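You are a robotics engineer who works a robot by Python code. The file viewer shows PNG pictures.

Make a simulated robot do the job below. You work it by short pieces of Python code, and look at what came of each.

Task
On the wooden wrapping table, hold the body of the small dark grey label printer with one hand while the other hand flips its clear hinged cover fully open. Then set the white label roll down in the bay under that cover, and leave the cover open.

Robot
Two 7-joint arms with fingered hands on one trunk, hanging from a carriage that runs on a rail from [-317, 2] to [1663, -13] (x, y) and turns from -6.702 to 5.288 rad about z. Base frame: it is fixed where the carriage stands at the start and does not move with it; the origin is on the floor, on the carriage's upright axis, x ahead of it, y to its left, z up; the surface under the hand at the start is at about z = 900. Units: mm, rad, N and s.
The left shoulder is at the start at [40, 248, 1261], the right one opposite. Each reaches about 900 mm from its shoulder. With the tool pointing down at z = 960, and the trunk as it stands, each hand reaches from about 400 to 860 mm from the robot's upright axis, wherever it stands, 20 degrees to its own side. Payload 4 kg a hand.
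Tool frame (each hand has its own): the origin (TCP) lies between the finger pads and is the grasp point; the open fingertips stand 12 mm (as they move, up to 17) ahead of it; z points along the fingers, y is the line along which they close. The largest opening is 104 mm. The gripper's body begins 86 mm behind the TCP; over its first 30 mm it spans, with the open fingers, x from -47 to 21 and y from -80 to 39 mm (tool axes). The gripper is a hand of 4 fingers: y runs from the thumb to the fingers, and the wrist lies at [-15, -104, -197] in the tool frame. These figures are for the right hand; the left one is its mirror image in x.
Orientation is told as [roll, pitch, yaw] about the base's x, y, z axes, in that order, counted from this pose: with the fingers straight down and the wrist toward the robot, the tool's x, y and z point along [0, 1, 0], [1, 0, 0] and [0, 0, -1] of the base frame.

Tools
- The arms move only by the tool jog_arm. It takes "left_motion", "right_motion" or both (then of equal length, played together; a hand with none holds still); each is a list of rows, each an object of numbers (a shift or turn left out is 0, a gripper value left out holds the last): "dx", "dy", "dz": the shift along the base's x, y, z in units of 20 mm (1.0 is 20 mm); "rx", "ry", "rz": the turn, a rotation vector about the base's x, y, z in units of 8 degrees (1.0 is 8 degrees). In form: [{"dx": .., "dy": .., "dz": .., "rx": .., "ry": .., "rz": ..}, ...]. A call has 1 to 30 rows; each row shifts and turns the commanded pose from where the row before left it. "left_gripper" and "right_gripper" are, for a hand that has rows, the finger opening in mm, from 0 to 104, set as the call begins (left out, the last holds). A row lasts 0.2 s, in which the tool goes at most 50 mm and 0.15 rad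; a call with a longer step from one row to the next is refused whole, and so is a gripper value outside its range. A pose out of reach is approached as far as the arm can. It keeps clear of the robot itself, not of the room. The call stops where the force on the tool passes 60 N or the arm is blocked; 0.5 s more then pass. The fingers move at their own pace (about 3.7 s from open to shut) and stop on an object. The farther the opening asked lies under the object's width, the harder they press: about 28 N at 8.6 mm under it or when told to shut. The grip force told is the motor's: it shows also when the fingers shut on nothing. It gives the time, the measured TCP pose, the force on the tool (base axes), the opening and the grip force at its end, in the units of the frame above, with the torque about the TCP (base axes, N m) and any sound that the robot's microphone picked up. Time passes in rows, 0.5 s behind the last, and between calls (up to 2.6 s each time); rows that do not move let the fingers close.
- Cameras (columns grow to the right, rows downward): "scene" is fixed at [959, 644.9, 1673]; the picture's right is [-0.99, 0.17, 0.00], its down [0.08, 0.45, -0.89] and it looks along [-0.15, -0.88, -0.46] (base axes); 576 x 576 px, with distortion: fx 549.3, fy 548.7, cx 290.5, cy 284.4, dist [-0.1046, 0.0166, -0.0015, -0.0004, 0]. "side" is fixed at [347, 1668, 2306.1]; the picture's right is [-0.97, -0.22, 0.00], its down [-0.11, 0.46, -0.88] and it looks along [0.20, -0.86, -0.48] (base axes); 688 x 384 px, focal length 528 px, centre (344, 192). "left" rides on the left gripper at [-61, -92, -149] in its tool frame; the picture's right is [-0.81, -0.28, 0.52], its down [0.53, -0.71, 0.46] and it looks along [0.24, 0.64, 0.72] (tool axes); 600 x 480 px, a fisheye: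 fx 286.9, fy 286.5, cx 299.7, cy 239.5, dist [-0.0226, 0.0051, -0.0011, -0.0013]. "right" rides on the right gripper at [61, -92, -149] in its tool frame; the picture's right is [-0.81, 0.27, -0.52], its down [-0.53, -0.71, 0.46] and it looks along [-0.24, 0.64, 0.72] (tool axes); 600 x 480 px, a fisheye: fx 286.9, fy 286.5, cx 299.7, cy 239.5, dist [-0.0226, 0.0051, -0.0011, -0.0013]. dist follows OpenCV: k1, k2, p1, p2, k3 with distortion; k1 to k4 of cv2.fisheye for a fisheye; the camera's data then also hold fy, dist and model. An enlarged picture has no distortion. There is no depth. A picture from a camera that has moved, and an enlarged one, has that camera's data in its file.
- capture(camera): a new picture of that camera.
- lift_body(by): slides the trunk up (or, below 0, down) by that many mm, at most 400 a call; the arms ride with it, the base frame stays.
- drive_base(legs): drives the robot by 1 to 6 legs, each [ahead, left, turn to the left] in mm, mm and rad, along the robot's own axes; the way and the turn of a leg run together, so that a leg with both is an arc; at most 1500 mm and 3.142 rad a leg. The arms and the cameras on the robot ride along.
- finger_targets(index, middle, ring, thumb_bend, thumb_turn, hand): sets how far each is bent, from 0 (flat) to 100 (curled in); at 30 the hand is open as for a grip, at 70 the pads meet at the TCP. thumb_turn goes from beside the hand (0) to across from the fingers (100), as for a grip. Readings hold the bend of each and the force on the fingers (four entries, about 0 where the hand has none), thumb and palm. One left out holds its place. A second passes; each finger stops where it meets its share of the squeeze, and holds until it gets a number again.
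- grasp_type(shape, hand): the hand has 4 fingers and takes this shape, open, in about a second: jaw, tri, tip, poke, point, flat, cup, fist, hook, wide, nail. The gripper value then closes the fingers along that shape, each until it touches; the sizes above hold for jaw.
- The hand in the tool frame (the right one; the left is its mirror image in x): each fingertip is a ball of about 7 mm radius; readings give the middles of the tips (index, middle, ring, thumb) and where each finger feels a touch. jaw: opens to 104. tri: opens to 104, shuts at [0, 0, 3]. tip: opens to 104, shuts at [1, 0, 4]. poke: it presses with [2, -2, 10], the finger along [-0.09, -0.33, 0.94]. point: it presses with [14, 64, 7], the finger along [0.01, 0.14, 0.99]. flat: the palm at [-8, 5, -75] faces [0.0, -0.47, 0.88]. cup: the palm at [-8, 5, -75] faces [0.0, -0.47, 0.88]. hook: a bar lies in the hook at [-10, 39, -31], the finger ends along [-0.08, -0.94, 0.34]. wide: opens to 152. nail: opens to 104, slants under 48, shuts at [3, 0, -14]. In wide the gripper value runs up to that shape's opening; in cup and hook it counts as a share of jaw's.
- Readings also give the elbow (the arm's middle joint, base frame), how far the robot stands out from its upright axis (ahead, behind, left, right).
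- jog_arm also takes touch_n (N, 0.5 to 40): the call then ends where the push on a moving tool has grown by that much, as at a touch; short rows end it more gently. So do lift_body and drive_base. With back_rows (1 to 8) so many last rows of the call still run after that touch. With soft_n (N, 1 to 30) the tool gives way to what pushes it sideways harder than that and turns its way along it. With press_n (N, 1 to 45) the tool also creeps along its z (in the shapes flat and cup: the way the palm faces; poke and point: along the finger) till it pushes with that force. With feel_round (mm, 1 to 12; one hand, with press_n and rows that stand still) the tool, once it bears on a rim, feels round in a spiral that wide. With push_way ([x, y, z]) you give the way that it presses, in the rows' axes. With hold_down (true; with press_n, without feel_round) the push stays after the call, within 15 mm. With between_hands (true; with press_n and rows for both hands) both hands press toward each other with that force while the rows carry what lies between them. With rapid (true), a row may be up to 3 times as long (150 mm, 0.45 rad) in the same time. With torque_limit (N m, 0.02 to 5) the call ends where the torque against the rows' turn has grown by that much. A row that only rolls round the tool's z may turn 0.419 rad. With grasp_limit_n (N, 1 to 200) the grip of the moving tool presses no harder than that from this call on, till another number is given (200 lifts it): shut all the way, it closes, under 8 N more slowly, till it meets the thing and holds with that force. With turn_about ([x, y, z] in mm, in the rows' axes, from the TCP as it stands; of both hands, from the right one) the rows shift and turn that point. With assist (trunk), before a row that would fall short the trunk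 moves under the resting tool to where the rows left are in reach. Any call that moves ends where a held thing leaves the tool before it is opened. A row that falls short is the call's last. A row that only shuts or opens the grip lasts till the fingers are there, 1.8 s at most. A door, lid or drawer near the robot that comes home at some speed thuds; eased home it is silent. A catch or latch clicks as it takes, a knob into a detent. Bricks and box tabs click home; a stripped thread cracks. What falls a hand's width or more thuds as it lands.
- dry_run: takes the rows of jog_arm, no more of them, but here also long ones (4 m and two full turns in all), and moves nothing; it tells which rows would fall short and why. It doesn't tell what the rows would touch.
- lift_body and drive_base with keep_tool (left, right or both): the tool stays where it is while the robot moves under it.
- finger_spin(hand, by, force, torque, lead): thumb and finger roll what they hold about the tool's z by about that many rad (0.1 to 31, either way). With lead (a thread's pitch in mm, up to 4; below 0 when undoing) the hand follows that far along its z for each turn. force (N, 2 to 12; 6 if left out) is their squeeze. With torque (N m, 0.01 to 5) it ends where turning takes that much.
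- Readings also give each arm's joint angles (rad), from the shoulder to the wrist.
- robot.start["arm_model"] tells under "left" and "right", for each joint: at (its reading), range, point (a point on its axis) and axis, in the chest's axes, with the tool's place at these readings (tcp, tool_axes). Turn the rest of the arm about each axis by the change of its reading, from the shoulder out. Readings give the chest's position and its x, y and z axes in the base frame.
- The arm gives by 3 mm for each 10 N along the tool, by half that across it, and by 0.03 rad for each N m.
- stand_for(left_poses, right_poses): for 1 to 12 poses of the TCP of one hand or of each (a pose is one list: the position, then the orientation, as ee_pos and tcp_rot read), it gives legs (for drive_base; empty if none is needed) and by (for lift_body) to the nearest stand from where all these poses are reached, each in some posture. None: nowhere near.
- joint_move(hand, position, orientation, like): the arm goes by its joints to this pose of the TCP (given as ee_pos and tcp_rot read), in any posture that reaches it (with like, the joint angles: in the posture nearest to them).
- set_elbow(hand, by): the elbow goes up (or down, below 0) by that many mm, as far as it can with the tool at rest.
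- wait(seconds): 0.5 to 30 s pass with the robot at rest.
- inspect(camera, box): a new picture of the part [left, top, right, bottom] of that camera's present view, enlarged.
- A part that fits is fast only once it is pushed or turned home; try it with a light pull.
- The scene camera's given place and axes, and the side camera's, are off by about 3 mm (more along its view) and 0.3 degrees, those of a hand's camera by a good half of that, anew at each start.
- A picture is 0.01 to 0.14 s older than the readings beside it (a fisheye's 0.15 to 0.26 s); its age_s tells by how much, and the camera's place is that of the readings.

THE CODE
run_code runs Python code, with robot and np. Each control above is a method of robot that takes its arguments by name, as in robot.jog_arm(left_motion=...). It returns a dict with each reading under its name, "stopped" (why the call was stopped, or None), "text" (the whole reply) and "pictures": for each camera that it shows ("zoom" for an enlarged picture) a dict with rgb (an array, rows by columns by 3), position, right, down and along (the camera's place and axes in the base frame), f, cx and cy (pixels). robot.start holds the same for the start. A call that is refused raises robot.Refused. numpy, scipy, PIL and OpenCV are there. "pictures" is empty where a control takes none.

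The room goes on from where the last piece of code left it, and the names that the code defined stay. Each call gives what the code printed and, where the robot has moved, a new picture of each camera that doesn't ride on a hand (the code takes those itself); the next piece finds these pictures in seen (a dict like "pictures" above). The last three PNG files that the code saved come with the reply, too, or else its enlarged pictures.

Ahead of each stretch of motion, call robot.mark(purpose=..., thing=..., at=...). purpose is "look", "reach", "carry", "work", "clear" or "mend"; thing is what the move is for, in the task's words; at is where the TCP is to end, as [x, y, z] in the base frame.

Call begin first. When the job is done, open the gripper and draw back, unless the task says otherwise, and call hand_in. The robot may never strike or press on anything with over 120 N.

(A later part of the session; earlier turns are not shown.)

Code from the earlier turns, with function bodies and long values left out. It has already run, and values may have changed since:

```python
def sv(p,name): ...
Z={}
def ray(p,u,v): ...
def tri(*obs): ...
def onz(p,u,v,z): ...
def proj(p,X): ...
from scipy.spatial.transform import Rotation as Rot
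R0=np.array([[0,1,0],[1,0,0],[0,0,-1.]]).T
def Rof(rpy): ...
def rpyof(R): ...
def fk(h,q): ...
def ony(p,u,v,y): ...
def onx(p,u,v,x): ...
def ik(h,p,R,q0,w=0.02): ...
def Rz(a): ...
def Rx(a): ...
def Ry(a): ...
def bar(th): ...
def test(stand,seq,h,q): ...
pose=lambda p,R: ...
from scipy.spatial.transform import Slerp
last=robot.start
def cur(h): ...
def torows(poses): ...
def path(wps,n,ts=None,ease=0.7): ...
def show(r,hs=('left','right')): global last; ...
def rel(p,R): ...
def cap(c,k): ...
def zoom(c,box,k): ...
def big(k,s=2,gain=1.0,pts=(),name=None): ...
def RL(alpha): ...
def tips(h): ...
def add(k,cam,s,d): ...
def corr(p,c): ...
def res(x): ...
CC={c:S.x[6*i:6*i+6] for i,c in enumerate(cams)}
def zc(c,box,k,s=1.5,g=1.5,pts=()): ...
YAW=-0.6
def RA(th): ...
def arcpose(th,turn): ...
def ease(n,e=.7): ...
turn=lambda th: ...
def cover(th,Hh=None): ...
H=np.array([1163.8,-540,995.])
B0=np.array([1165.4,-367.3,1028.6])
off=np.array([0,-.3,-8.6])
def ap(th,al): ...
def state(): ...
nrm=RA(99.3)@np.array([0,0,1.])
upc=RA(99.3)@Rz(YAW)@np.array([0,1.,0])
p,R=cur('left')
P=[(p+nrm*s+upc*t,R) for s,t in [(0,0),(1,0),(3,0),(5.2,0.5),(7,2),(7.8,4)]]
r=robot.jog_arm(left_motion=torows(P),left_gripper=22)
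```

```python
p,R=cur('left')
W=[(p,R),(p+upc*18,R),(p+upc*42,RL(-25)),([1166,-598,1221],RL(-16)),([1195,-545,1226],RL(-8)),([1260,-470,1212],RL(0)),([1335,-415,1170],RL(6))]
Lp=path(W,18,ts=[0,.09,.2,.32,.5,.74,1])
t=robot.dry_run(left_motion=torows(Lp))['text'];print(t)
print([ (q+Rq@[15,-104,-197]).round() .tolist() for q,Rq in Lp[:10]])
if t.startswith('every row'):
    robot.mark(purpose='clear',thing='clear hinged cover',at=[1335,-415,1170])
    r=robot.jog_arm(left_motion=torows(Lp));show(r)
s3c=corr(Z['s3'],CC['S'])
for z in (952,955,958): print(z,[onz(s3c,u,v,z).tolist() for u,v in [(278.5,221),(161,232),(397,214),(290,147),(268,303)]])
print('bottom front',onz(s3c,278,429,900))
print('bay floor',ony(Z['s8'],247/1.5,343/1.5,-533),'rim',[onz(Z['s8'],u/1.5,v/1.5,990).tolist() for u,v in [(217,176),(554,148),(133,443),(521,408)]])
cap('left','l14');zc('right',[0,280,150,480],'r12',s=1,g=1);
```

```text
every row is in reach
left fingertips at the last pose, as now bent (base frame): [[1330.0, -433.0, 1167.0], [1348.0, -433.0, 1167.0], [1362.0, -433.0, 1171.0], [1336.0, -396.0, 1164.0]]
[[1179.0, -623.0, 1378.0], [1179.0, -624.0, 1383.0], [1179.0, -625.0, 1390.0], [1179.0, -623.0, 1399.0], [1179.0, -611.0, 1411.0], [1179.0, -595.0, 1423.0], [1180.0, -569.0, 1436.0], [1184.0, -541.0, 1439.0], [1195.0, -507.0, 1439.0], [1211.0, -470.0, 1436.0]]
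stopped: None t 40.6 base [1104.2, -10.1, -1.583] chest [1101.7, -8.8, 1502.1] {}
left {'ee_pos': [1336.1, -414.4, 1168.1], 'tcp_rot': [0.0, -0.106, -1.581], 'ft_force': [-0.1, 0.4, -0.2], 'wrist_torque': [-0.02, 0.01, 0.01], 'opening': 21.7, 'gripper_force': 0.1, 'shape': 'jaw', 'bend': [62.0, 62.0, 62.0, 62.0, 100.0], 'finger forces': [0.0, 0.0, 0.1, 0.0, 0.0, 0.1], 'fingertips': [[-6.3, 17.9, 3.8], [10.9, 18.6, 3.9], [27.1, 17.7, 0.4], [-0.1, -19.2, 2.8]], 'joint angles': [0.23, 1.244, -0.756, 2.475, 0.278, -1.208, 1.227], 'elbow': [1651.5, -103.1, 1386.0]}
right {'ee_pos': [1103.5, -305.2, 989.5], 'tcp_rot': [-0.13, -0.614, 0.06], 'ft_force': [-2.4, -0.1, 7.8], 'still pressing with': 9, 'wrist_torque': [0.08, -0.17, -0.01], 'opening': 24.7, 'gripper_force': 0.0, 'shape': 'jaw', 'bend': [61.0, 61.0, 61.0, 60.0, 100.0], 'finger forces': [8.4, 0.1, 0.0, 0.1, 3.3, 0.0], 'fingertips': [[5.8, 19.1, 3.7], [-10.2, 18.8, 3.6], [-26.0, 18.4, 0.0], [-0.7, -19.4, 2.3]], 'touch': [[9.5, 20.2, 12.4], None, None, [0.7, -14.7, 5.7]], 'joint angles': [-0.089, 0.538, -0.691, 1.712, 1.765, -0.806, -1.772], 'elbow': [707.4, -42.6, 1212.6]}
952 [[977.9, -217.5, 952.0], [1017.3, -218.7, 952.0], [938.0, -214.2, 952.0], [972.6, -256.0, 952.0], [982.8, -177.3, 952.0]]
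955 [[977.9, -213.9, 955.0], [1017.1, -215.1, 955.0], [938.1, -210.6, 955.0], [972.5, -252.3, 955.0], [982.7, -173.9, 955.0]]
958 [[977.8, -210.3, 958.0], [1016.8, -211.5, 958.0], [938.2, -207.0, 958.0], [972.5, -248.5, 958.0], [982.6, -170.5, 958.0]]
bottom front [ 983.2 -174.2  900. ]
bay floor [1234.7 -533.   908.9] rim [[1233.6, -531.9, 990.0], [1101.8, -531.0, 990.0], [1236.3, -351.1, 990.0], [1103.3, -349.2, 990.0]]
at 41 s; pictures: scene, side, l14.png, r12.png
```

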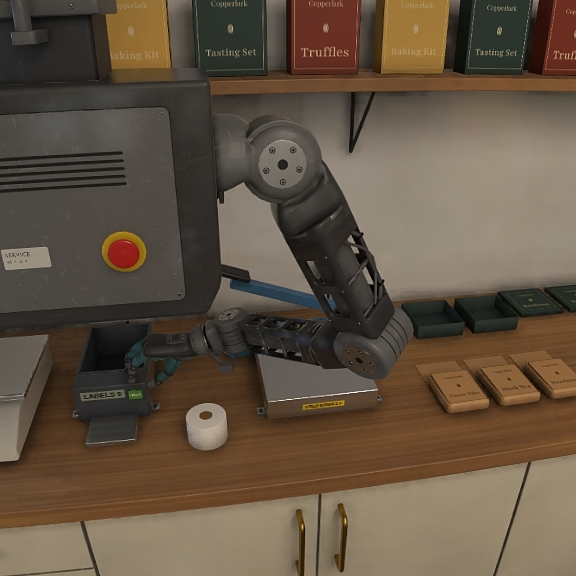

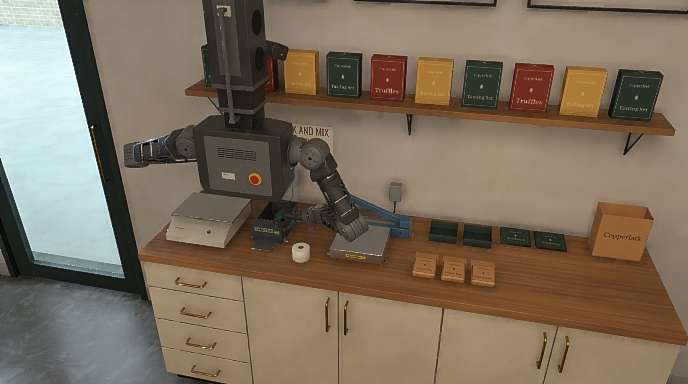

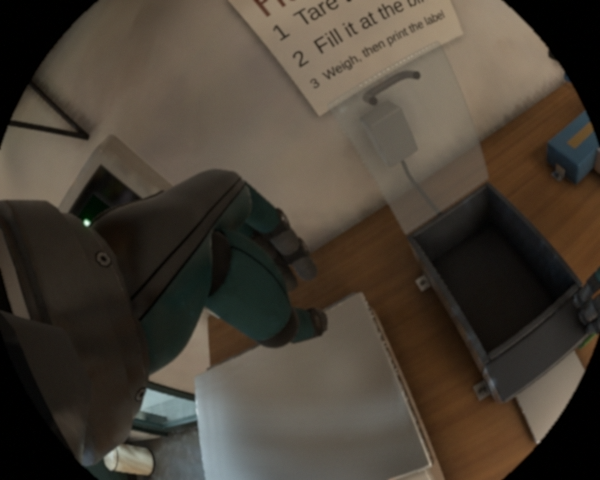

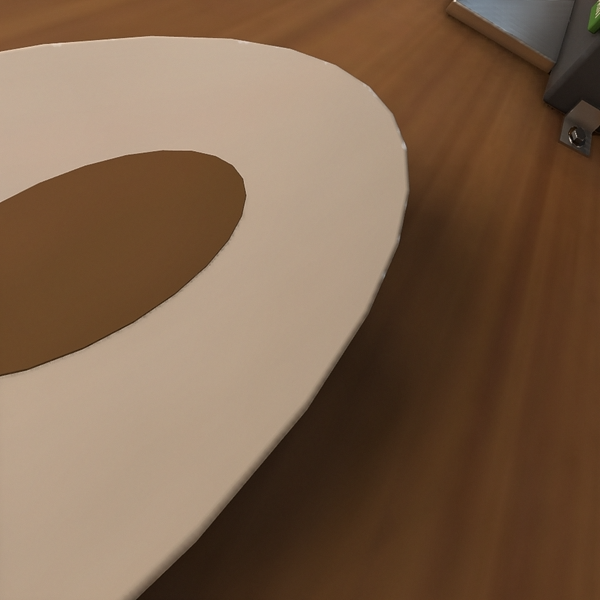

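```python
def circ(P):
    P=np.array(P)[:,:2];A=np.c_[2*P,np.ones(len(P))];s=np.linalg.lstsq(A,(P**2).sum(1),rcond=None)[0];return s[:2].round(1),np.sqrt(s[2]+s[:2]@s[:2]).round(1)
r12=Z['r12'];r6c=corr(Z['r6'],CC['R'])
for z in (954,957):
    print(z,circ([onz(r12,u,v,z) for u,v in [(0,51),(150,36),(290,47),(372,87),(408,170),(385,275),(305,408),(140,597)]]),circ([onz(r12,u,v,z) for u,v in [(0,202),(80,166),(170,150),(245,195),(200,275),(100,338),(0,375)]]),circ([onz(r6c,u,v,z) for u,v in [(181,140),(215,72),(330,28),(436,100),(400,165),(285,209)]]))
RG=Rz(-30)@R0;RB=Rz(-70)@R0
ROLL=np.array([978,-211,933.]);TG=ROLL+RG@[4,0,0]
p,R=cur('right');sl=Slerp([0,1],Rot.from_matrix([R,RG]))
W=[(p,R),(p+[-14,2,20],sl(.04).as_matrix()),([1035,-255,1030],sl(.55).as_matrix()),(TG+[2,-2,72],sl(.97).as_matrix()),(TG+[0,0,42],RG),(TG,RG)]
Rp=path(W,22,ts=[0,.1,.4,.7,.83,1])
print(robot.dry_run(right_motion=torows(Rp))['text'])
TB=np.array([1169,-437,941.])+RB@[4,0,0]
print(robot.dry_run(right_motion=torows(path(W,8)+[(TG+[0,0,110],RG),(TB+[0,0,110],RB),(TB,RB)]))['text'])
zc('left',[310,20,600,410],'l15',s=1.5,pts=cover(99));
```

```text
954 (array([ 981.8, -210.8]), np.float64(40.6)) (array([ 982.1, -210.6]), np.float64(13.5)) (array([ 980.4, -209.7]), np.float64(40.1))
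957 (array([ 980.6, -211.5]), np.float64(39.4)) (array([ 980.9, -211.3]), np.float64(13.0)) (array([ 978.4, -209.9]), np.float64(39.4))
every row is in reach
right fingertips at the last pose, as now bent (base frame): [[1001.0, -211.0, 924.0], [992.0, -225.0, 924.0], [984.0, -239.0, 928.0], [964.0, -196.0, 925.0]]
every row is in reach
right fingertips at the last pose, as now bent (base frame): [[1186.0, -450.0, 932.0], [1170.0, -456.0, 932.0], [1155.0, -462.0, 936.0], [1167.0, -416.0, 933.0]]
at 41 s; pictures: scene, side, l15.png
```

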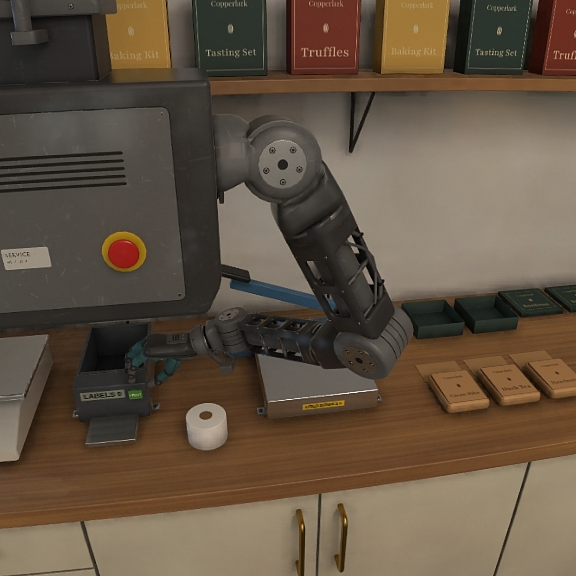

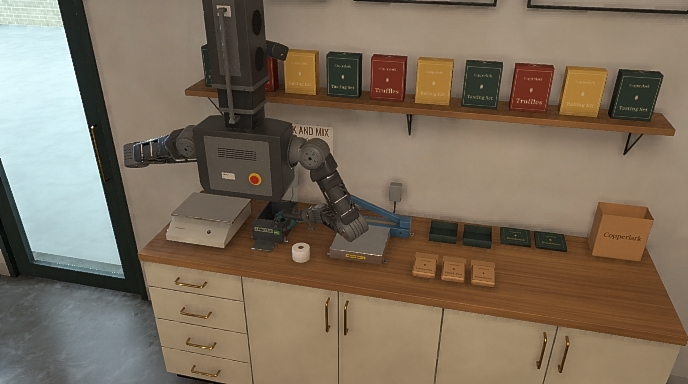

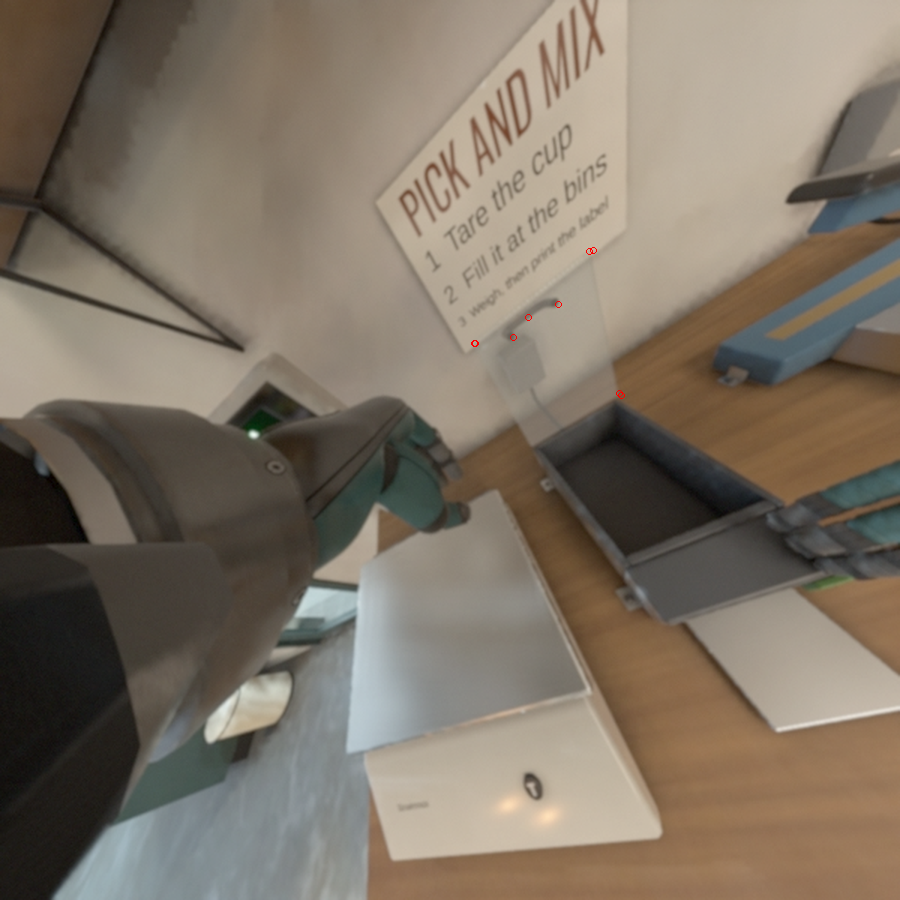

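```python
ROLL=np.array([979.5,-211,934.]);TG=ROLL+RG@[4,0,0]
W=[(p,R),(p+[-14,2,20],sl(.04).as_matrix()),([1035,-255,1030],sl(.55).as_matrix()),(TG+[2,-2,72],sl(.97).as_matrix()),(TG+[0,0,42],RG),(TG,RG)]
Rp=path(W,22,ts=[0,.1,.4,.7,.83,1])
robot.mark(purpose='reach',thing='white label roll',at=[float(a) for a in TG])
r=robot.jog_arm(right_motion=torows(Rp),right_gripper=104);show(r,['right']);print(TG)
if r['stopped'] is None and max(r['right_finger forces'])<1 and np.linalg.norm(cur('right')[0]-TG)<6:
    r=robot.jog_arm(right_motion=[{'dx':0}]*2,right_gripper=66,grasp_limit_n=14);show(r,['right'])
zc('scene',[140,340,270,470],'s9',s=1.2,pts=tips('right'));cap('right','r13');
```

```text
stopped: None t 45.4 base [1104.2, -10.1, -1.583] chest [1101.8, -8.6, 1502.1] {}
right {'ee_pos': [983.3, -207.1, 929.1], 'tcp_rot': [0.003, 0.003, -0.521], 'ft_force': [0.1, 0.5, -0.2], 'wrist_torque': [-0.03, 0.02, -0.01], 'opening': 95.0, 'gripper_force': 0.1, 'shape': 'jaw', 'bend': [32.0, 30.0, 30.0, 35.0, 97.0], 'finger forces': [0.0, 0.1, 0.0, 0.1, 0.0, 0.1], 'fingertips': [[6.4, 58.9, 3.1], [-10.8, 58.9, 3.6], [-27.4, 61.3, 0.4], [-0.4, -59.8, 0.6]], 'joint angles': [-0.541, 0.684, -0.562, 2.079, 0.478, -0.649, -0.456], 'elbow': [661.3, 66.4, 1264.1]}
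[ 981.5        -207.53589838  934.        ]
stopped: None t 47.1 base [1104.2, -10.1, -1.583] chest [1101.9, -8.6, 1502.1] {}
right {'ee_pos': [983.4, -207.0, 929.0], 'tcp_rot': [0.004, 0.001, -0.518], 'ft_force': [0.1, -0.1, -0.6], 'mean force': [-0.08, 0.09, 0.02], 'wrist_torque': [-0.01, 0.01, 0.0], 'opening': 73.7, 'gripper_force': 14.0, 'shape': 'jaw', 'bend': [42.0, 40.0, 44.0, 43.0, 99.0], 'finger forces': [6.9, 3.9, 1.7, 0.1, 12.7, 0.0], 'fingertips': [[6.9, 43.2, 3.5], [-10.7, 45.6, 4.5], [-27.8, 41.3, -0.1], [0.3, -42.5, 3.0]], 'touch': [[5.6, 38.6, 4.1], [-9.1, 41.5, 3.9], [-24.4, 36.1, 0.1], [0.7, -36.8, 2.1]], 'joint angles': [-0.543, 0.684, -0.562, 2.079, 0.478, -0.649, -0.456], 'elbow': [661.3, 66.4, 1264.1]}
at 47 s; pictures: scene, side, s9.png, r13.png
```

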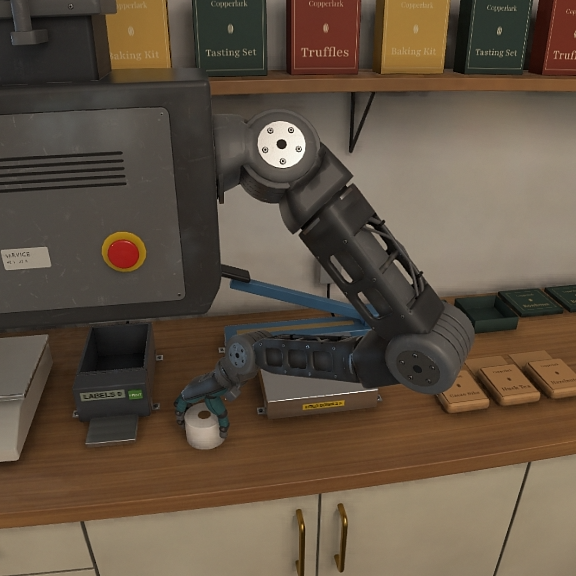

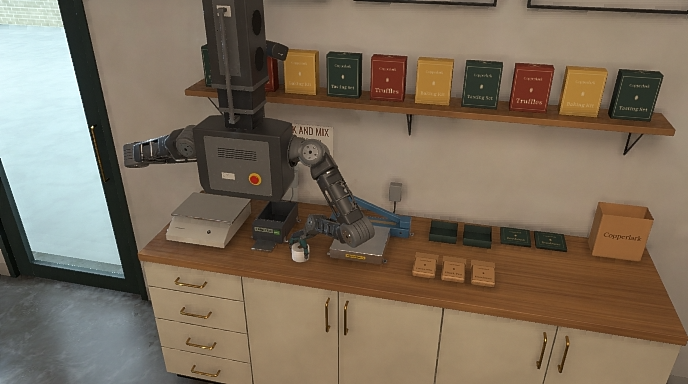

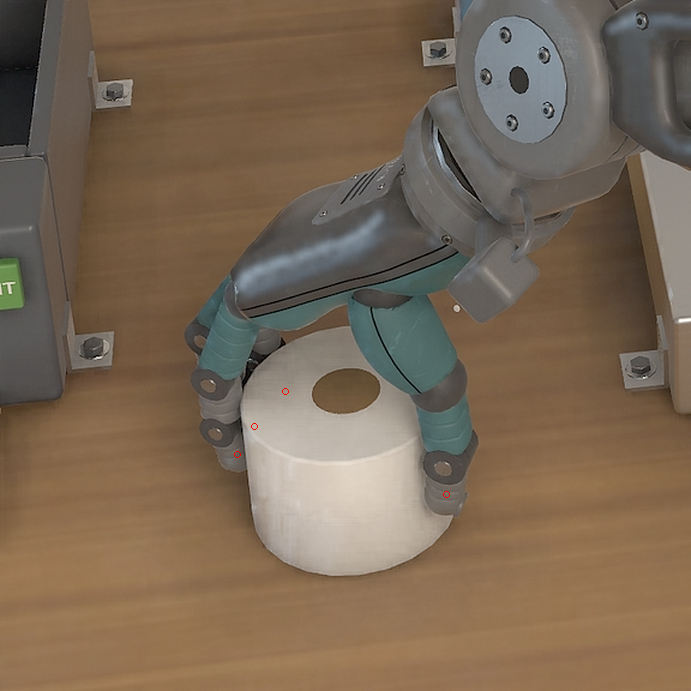

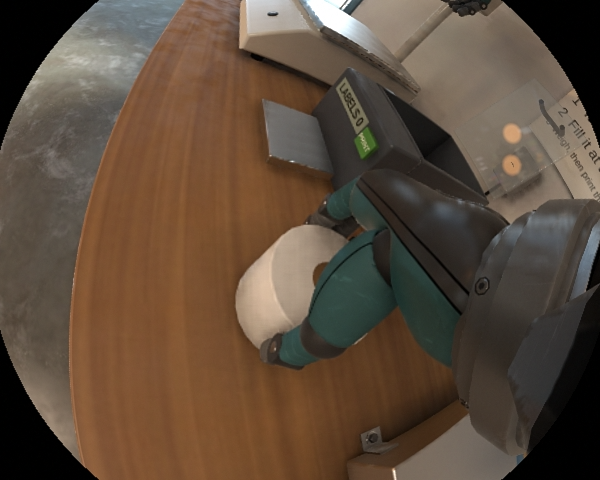

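```python
p,R=cur('right');sl=Slerp([0,1],Rot.from_matrix([R,RB]))
TB=np.array([1168,-436,937.])+RB@[3,-1.5,0]
W=[(p,R),(p+[4,-4,55],R),([1025,-255,1048],sl(.2).as_matrix()),([1110,-355,1062],sl(.7).as_matrix()),(TB+[-4,5,108],sl(.98).as_matrix()),(TB+[0,0,75],RB),(TB+[0,0,16],RB)]
Rp=path(W,24)
t=robot.dry_run(right_motion=torows(Rp))['text'];print(t)
if t.startswith('every row'):
    robot.mark(purpose='carry',thing='white label roll',at=[float(a) for a in TB])
    r=robot.jog_arm(right_motion=torows(Rp));show(r,['right'])
    if r['stopped'] is None and np.linalg.norm(r['right_ft_force'])<5:
        r=robot.jog_arm(right_motion=[{'dz':-.2}]*7,touch_n=3);show(r,['right'])
cap('left','l16');cap('right','r14');zc('scene',[60,300,200,440],'s10',s=1.2);
```

```text
every row is in reach
right fingertips at the last pose, as now bent (base frame): [[1191.0, -471.0, 949.0], [1175.0, -480.0, 949.0], [1158.0, -482.0, 953.0], [1157.0, -393.0, 950.0]]
stopped: stopped in row 12 (right hand): the held thing left the tool; the commanded pose is now the measured one t 49.9 base [1104.2, -10.1, -1.583] chest [1101.7, -8.6, 1501.9] {'heard': 'thud'}
right {'ee_pos': [1067.5, -302.5, 1059.1], 'tcp_rot': [0.002, 0.011, -0.85], 'ft_force': [1.0, -0.6, 0.2], 'wrist_torque': [-0.01, 0.0, -0.02], 'opening': 65.4, 'gripper_force': 0.1, 'shape': 'jaw', 'bend': [45.0, 45.0, 45.0, 45.0, 100.0], 'finger forces': [0.0, 0.1, 0.1, 0.0, 0.0, 0.1], 'fingertips': [[6.2, 40.1, 3.9], [-11.6, 40.1, 3.6], [-27.6, 41.0, -0.3], [-0.3, -41.8, 2.7]], 'joint angles': [-0.363, 0.278, -0.586, 2.283, 0.073, -1.197, -0.089], 'elbow': [783.7, 44.6, 1195.5]}
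at 50 s; pictures: scene, side, l16.png, r14.png, s10.png
```

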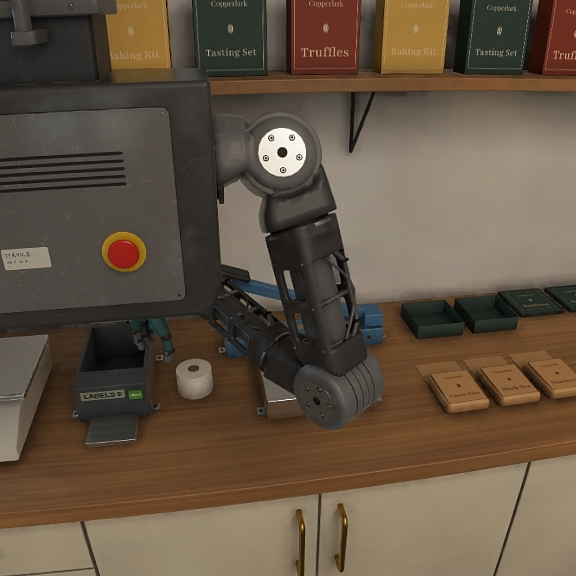

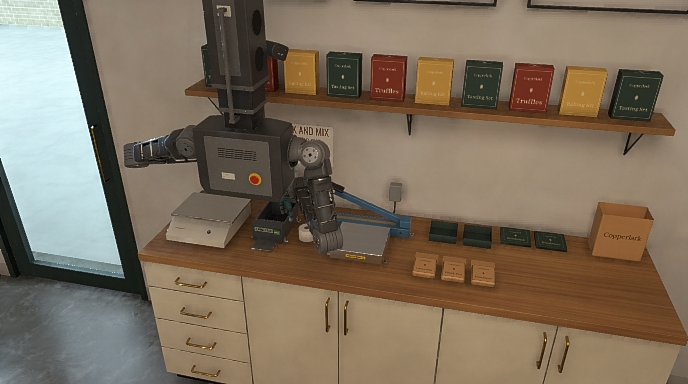

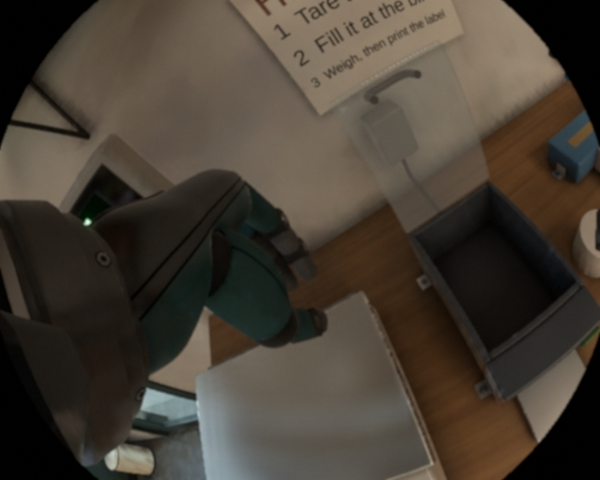

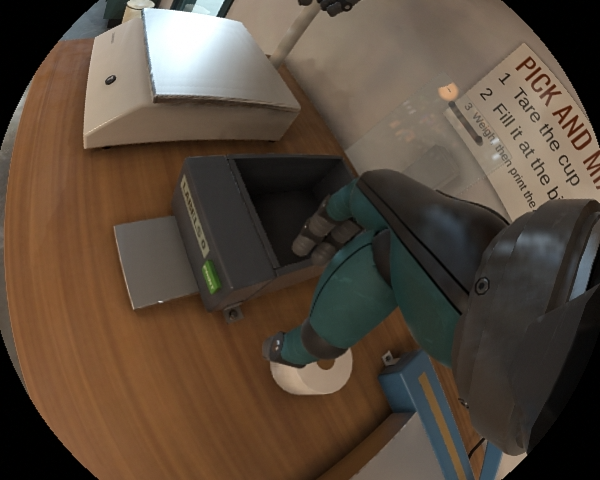

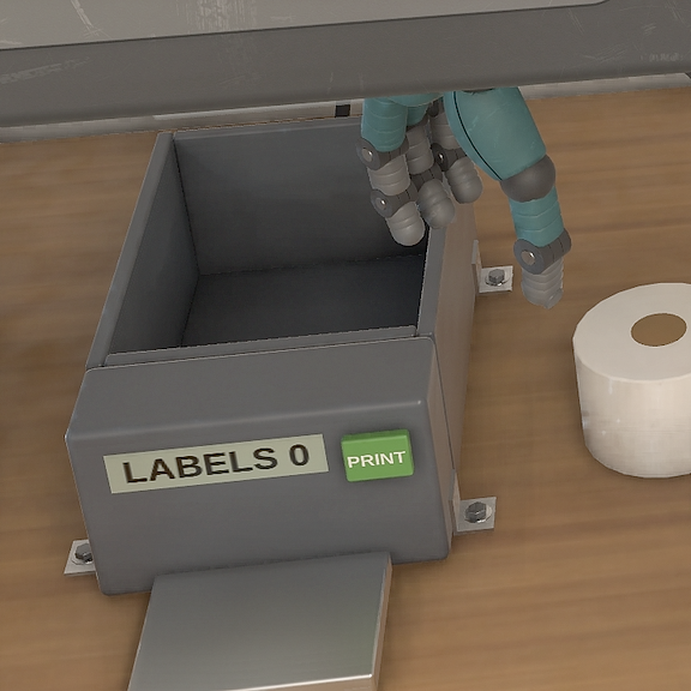

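```python
c9=onz(Z['s9'],346.5/1.2-.5,391.5/1.2-.5,957);print('in grip',c9,RG.T@(c9-[983.4,-207,929]))
print('before',onz(s3c,278.5,221,957),RG.T@(onz(s3c,278.5,221,957)-[983.4,-207,929]))
zc('scene',[146,330,242,426],'s11',s=1,g=1)
zc('right',[220,290,420,440],'r15',s=1,g=1)
zc('left',[520,170,600,300],'l17',s=1,g=1);print(last['text'][-700:])
```

```text
in grip [ 980.8 -214.1  957. ] [ -7.44878037   1.29833395 -28.        ]
before [ 977.8 -211.5  957. ] [ -6.69711432  -2.59974226 -28.        ]
_finger forces: [0.0, 0.1, 0.1, 0.0, 0.0, 0.1]
right_fingertips: [[6.2, 40.1, 3.9], [-11.6, 40.1, 3.6], [-27.6, 41.0, -0.3], [-0.3, -41.8, 2.7]]
right_joint angles: [-0.363, 0.278, -0.586, 2.283, 0.073, -1.197, -0.089]
right_elbow: [783.7, 44.6, 1195.5]
right joints allow a turn about the tool's z of: [0.698, -4.363]
trunk travel left (down, up): [-624.0, 139.0]
robot x, y, heading: [1104.2, -10.1, -1.583]
stands out: [457.0, 125.0, 623.0, 394.0]
chest position: [1101.7, -8.6, 1501.9]
chest axes: [[-0.0111, -0.9999, -0.0001], [0.9999, -0.0111, -0.0002], [0.0002, -0.0001, 1.0]]
heard: thud
stopped in row 12 (right hand): the held thing left the tool; the commanded pose is now the measured one
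at 50 s; pictures: s11.png, r15.png, l17.png
```

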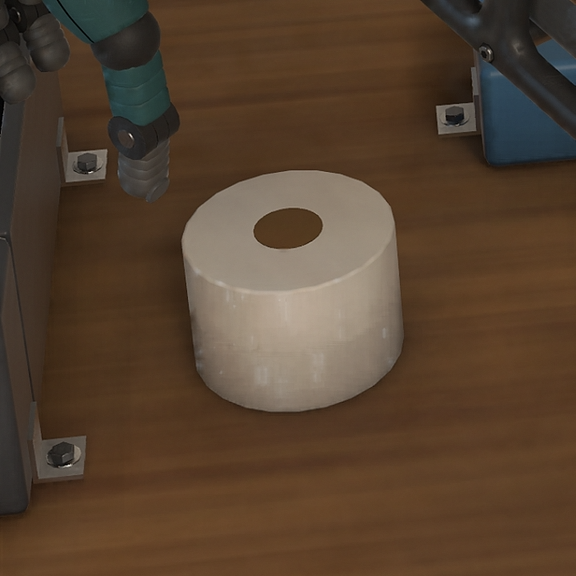

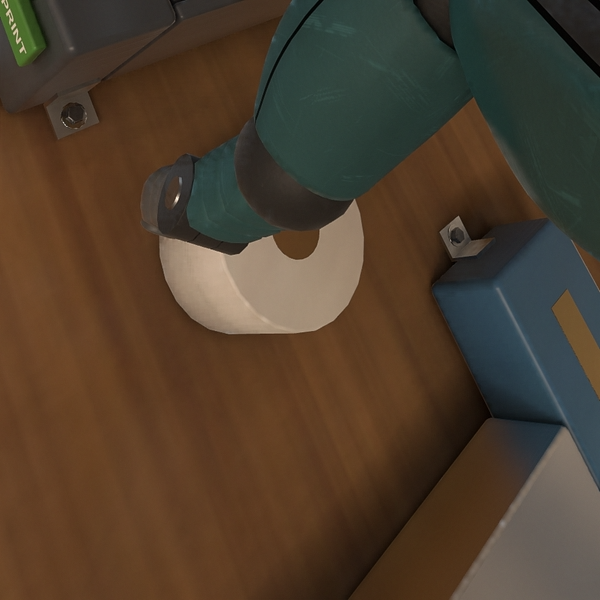

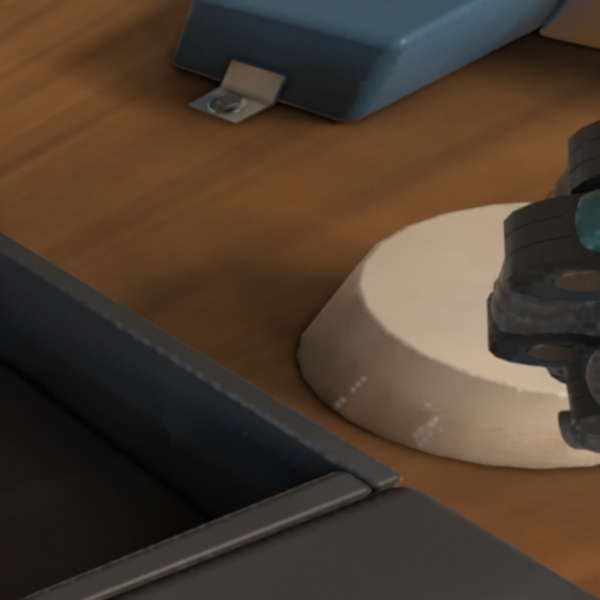

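```python
a=onz(Z['s11'],288,228.5,957);b=onz(Z['r15'],296,236,957);print(a,b,circ([onz(Z['r15'],u,v,957) for u,v in [(226,262),(245,303),(300,332),(345,305),(363,250),(356,205)]]),tri((Z['s11'],288,228.5),(Z['r15'],296,236)))
ROLL=np.r_[(a[:2]+b[:2])/2,926];TG=ROLL+RB@[2,0,0]
p,R=cur('right');sl=Slerp([0,1],Rot.from_matrix([R,RB]))
W=[(p,R),(TG+[8,8,95],sl(.9).as_matrix()),(TG+[0,0,55],RB),(TG,RB)]
Rp=path(W,14)
t=robot.dry_run(right_motion=torows(Rp))['text'];print(t)
if t.startswith('every row') and np.linalg.norm(a-b)<6:
    robot.mark(purpose='mend',thing='white label roll',at=[float(a) for a in TG])
    r=robot.jog_arm(right_motion=torows(Rp),right_gripper=104);show(r,['right']);print(TG)
    zc('right',[215,190,395,390],'r16',s=1.5,g=1,pts=[*tips('right')]+[[ROLL[0]+39.5*np.cos(t),ROLL[1]+39.5*np.sin(t),957] for t in np.arange(0,6.28,.4)])
    zc('scene',[146,330,242,426],'s12',s=1,g=1.3,pts=tips('right'));
```

```text
[ 998.6 -375.   957. ] [ 995.8 -373.   957. ] (array([ 998.3, -373.9]), np.float64(37.8)) (array([ 997.7, -369.2,  961.7]), [0.9, 0.9])
every row is in reach
right fingertips at the last pose, as now bent (base frame): [[1018.0, -410.0, 922.0], [1002.0, -416.0, 922.0], [988.0, -423.0, 926.0], [985.0, -336.0, 923.0]]
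stopped: None t 53.2 base [1104.2, -10.1, -1.583] chest [1101.8, -8.6, 1501.7] {}
right {'ee_pos': [998.6, -373.3, 925.4], 'tcp_rot': [-0.003, -0.001, -1.217], 'ft_force': [-0.2, 1.1, 0.8], 'wrist_torque': [0.01, 0.01, -0.03], 'opening': 104.3, 'gripper_force': 0.1, 'shape': 'jaw', 'bend': [29.0, 30.0, 30.0, 33.0, 97.0], 'finger forces': [0.0, 0.0, 0.0, 0.0, 0.4, 0.1], 'fingertips': [[5.7, 60.1, 1.9], [-11.0, 58.8, 3.6], [-27.6, 58.3, 0.7], [0.3, -59.6, 0.8]], 'touch': [None, None, None, [1.2, -41.3, -29.5]], 'joint angles': [-0.319, 0.229, -0.438, 1.852, -0.038, -0.826, 0.162], 'elbow': [793.3, 30.3, 1190.6]}
[ 999.07938524 -373.31595971  926.        ]
at 53 s; pictures: scene, side, r16.png, s12.png
```

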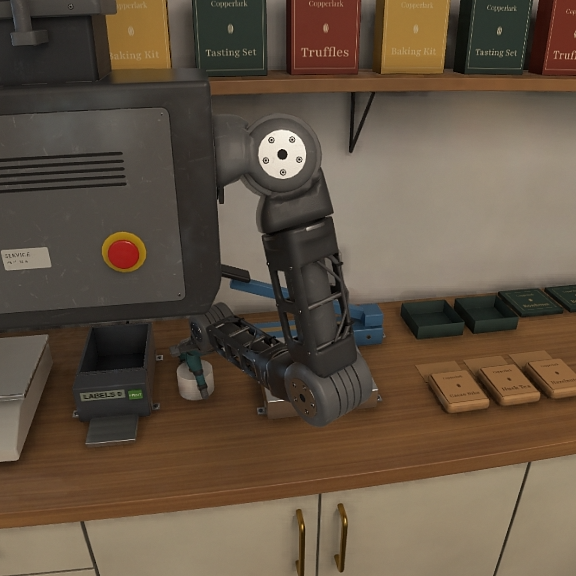

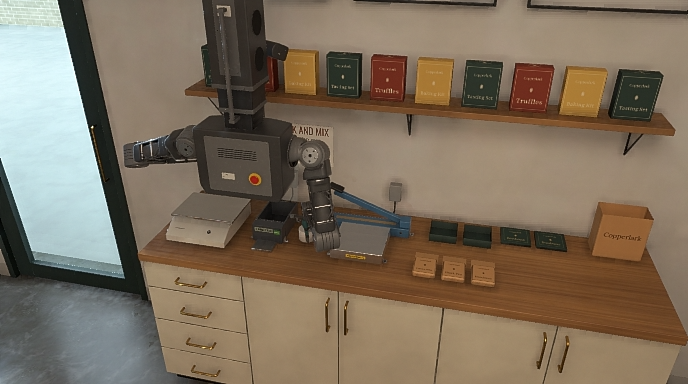

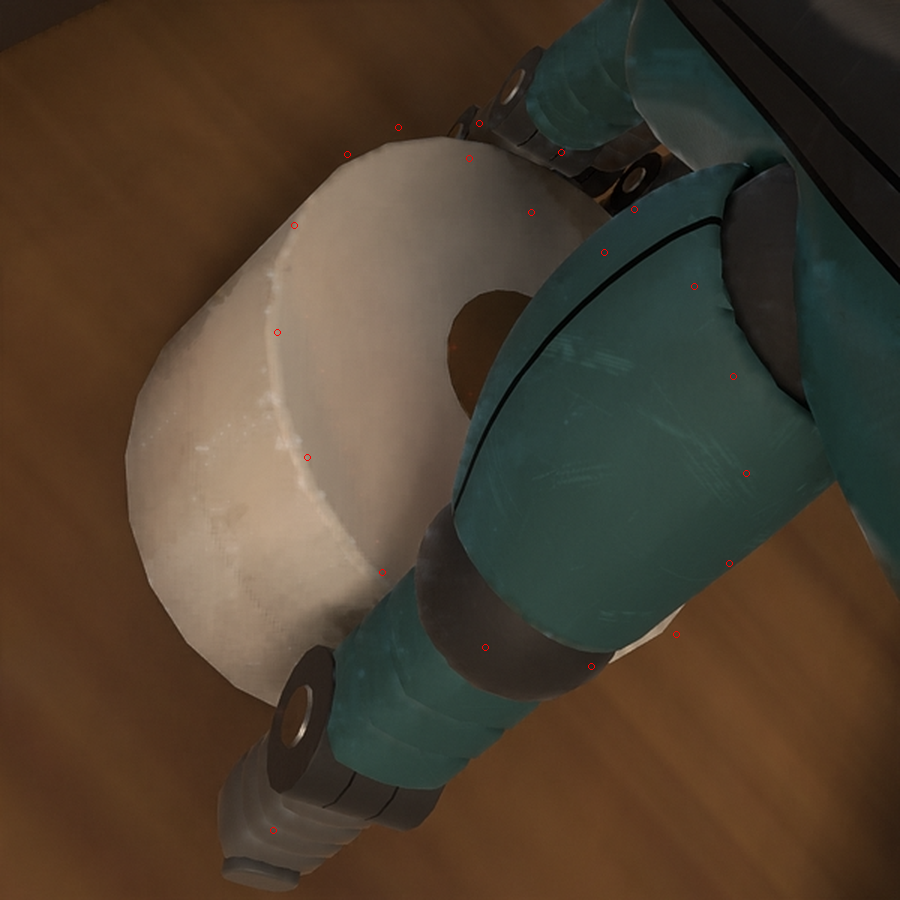

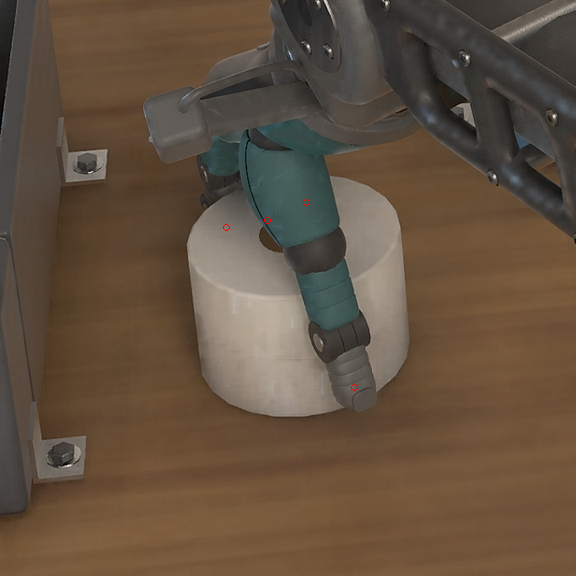

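```python
p,R=cur('right');k=Z['r16']
for z in (955,957,959):
    c,rad=circ([onz(k,u/1.5,v/1.5,z) for u,v in [(375,578),(310,485),(274,400),(269,320),(292,230),(340,166),(390,143),(445,136),(520,155),(600,207),(680,612),(640,645)]])
    c2,rad2=circ([onz(k,u/1.5,v/1.5,z) for u,v in [(530,296),(495,289),(460,307),(447,350),(455,390),(471,416)]])
    print(z,c,rad,(R.T@(np.r_[c,z]-p)).round(1),rad2,(R.T@(np.r_[c2,z]-p)).round(1))
c,rad=circ([onz(Z['s12'],u,v,957) for u,v in [(187,247),(210,279),(280,295),(375,270),(402,228),(370,186),(205,208)]]);print(c,rad,(R.T@(np.r_[c,957]-p)).round(1))
```

```text
955 [ 997.6 -372.4] 38.2 [ -0.7  -1.2 -29.6] 12.3 [ -0.7  -0.3 -29.6]
957 [ 998.1 -370.6] 37.6 [  0.4  -2.7 -31.6] 12.1 [  0.2  -1.8 -31.6]
959 [ 998.5 -368.8] 36.9 [  1.4  -4.2 -33.6] 11.9 [  1.3  -3.3 -33.6]
[ 996.  -371.9] 39.6 [ -2.   -2.2 -31.6]
at 53 s; pictures: none, as the robot has not moved
```

```python
tg=p+R@[0.5,-2,0]+[0,0,4]
r=robot.jog_arm(right_motion=torows(path([(p,R),(tg,R)],2))+[{'dx':0}]*6,right_gripper=0,grasp_limit_n=20);show(r,['right'])
zc('right',[215,190,395,390],'r17',s=1.5,g=1,pts=[*tips('right')])
zc('scene',[146,330,242,426],'s13',s=1,g=1.3,pts=tips('right'));
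```

```text
stopped: None t 55.3 base [1104.2, -10.1, -1.583] chest [1101.9, -8.7, 1501.8] {}
right {'ee_pos': [997.6, -372.8, 930.7], 'tcp_rot': [-0.003, -0.006, -1.22], 'ft_force': [0.6, 0.1, 2.0], 'mean force': [-0.1, 0.33, 0.62], 'wrist_torque': [-0.18, -0.05, 0.0], 'opening': 80.6, 'gripper_force': 20.3, 'shape': 'jaw', 'bend': [43.0, 43.0, 47.0, 35.0, 98.0], 'finger forces': [13.0, 7.8, 1.2, 0.0, 23.4, 0.1], 'fingertips': [[5.7, 40.9, 4.1], [-11.2, 42.3, 3.8], [-27.3, 36.6, 0.1], [0.2, -49.0, 3.9]], 'touch': [[4.9, 36.9, 3.6], [-10.6, 37.7, 3.6], [-25.2, 32.5, -0.2], [1.0, -39.5, -26.5]], 'joint angles': [-0.33, 0.234, -0.438, 1.873, -0.04, -0.831, 0.164], 'elbow': [792.5, 33.3, 1191.1]}
at 55 s; pictures: scene, side, r17.png, s13.png
```

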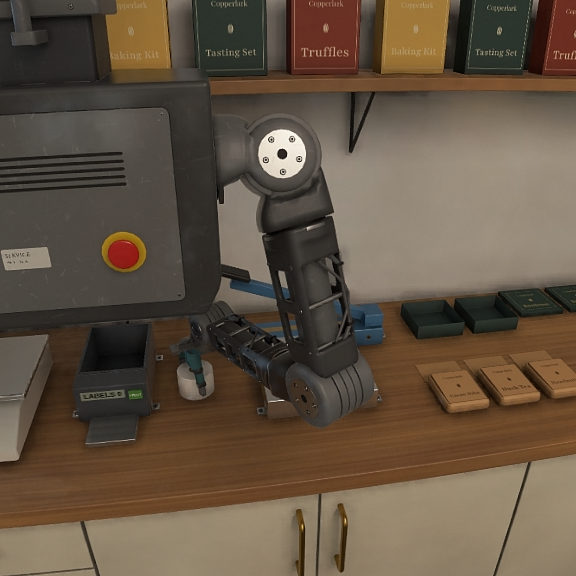

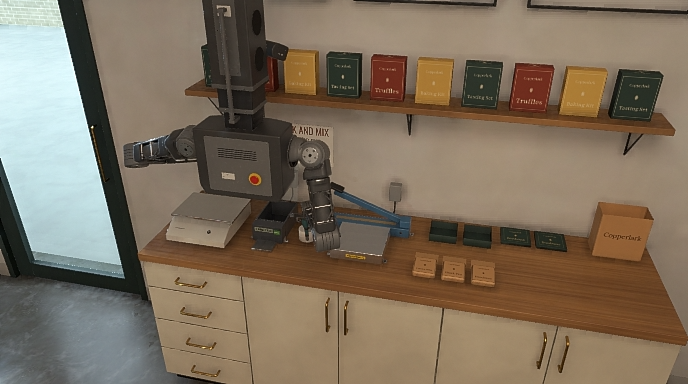

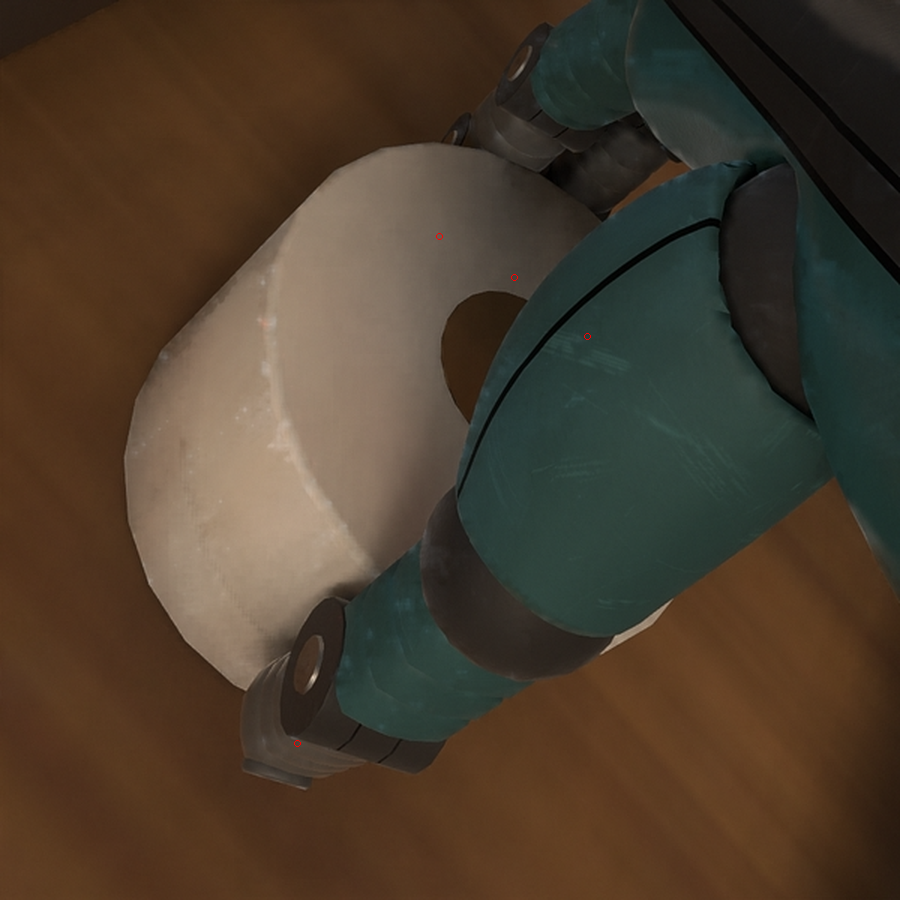

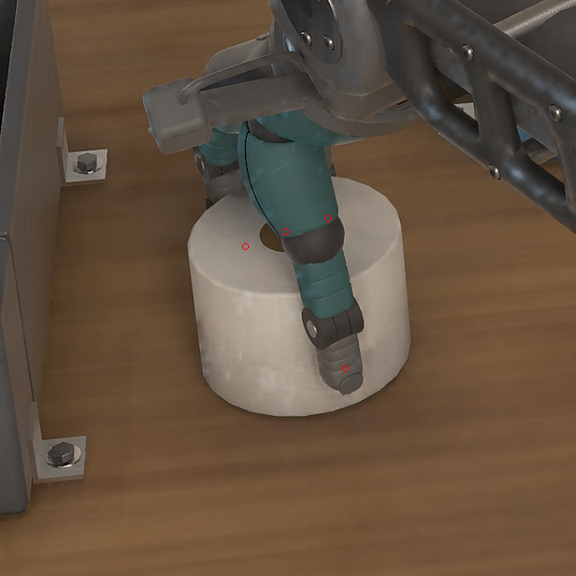

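```python
robot.mark(purpose='carry',thing='white label roll',at=[float(a) for a in TB])
r=robot.jog_arm(right_motion=[{'dz':.15},{'dz':.25},{'dz':.2}]+[{'dx':0}]*5);show(r,['right'])
zc('right',[215,190,395,390],'r18',s=1.5,g=1,pts=[*tips('right')])
zc('scene',[146,330,242,426],'s14',s=1,g=1.3,pts=tips('right'));
```

```text
stopped: None t 57.0 base [1104.2, -10.1, -1.583] chest [1101.8, -8.6, 1501.7] {}
right {'ee_pos': [998.3, -373.4, 941.3], 'tcp_rot': [-0.004, -0.002, -1.22], 'ft_force': [0.0, -0.2, -0.9], 'mean force': [-0.25, 0.11, -1.28], 'wrist_torque': [0.03, 0.02, -0.02], 'opening': 80.6, 'gripper_force': 20.3, 'shape': 'jaw', 'bend': [44.0, 43.0, 48.0, 34.0, 99.0], 'finger forces': [12.8, 8.2, 1.9, 0.1, 24.2, 0.0], 'fingertips': [[5.7, 40.9, 4.1], [-11.2, 42.3, 3.8], [-27.4, 35.4, 1.3], [0.1, -50.1, 4.1]], 'touch': [[4.8, 37.5, 3.8], [-11.4, 36.8, 3.9], [-25.3, 31.7, 1.0], [0.7, -40.1, -25.6]], 'joint angles': [-0.332, 0.237, -0.436, 1.908, -0.035, -0.867, 0.161], 'elbow': [794.6, 31.3, 1191.7]}
at 57 s; pictures: scene, side, r18.png, s14.png
```

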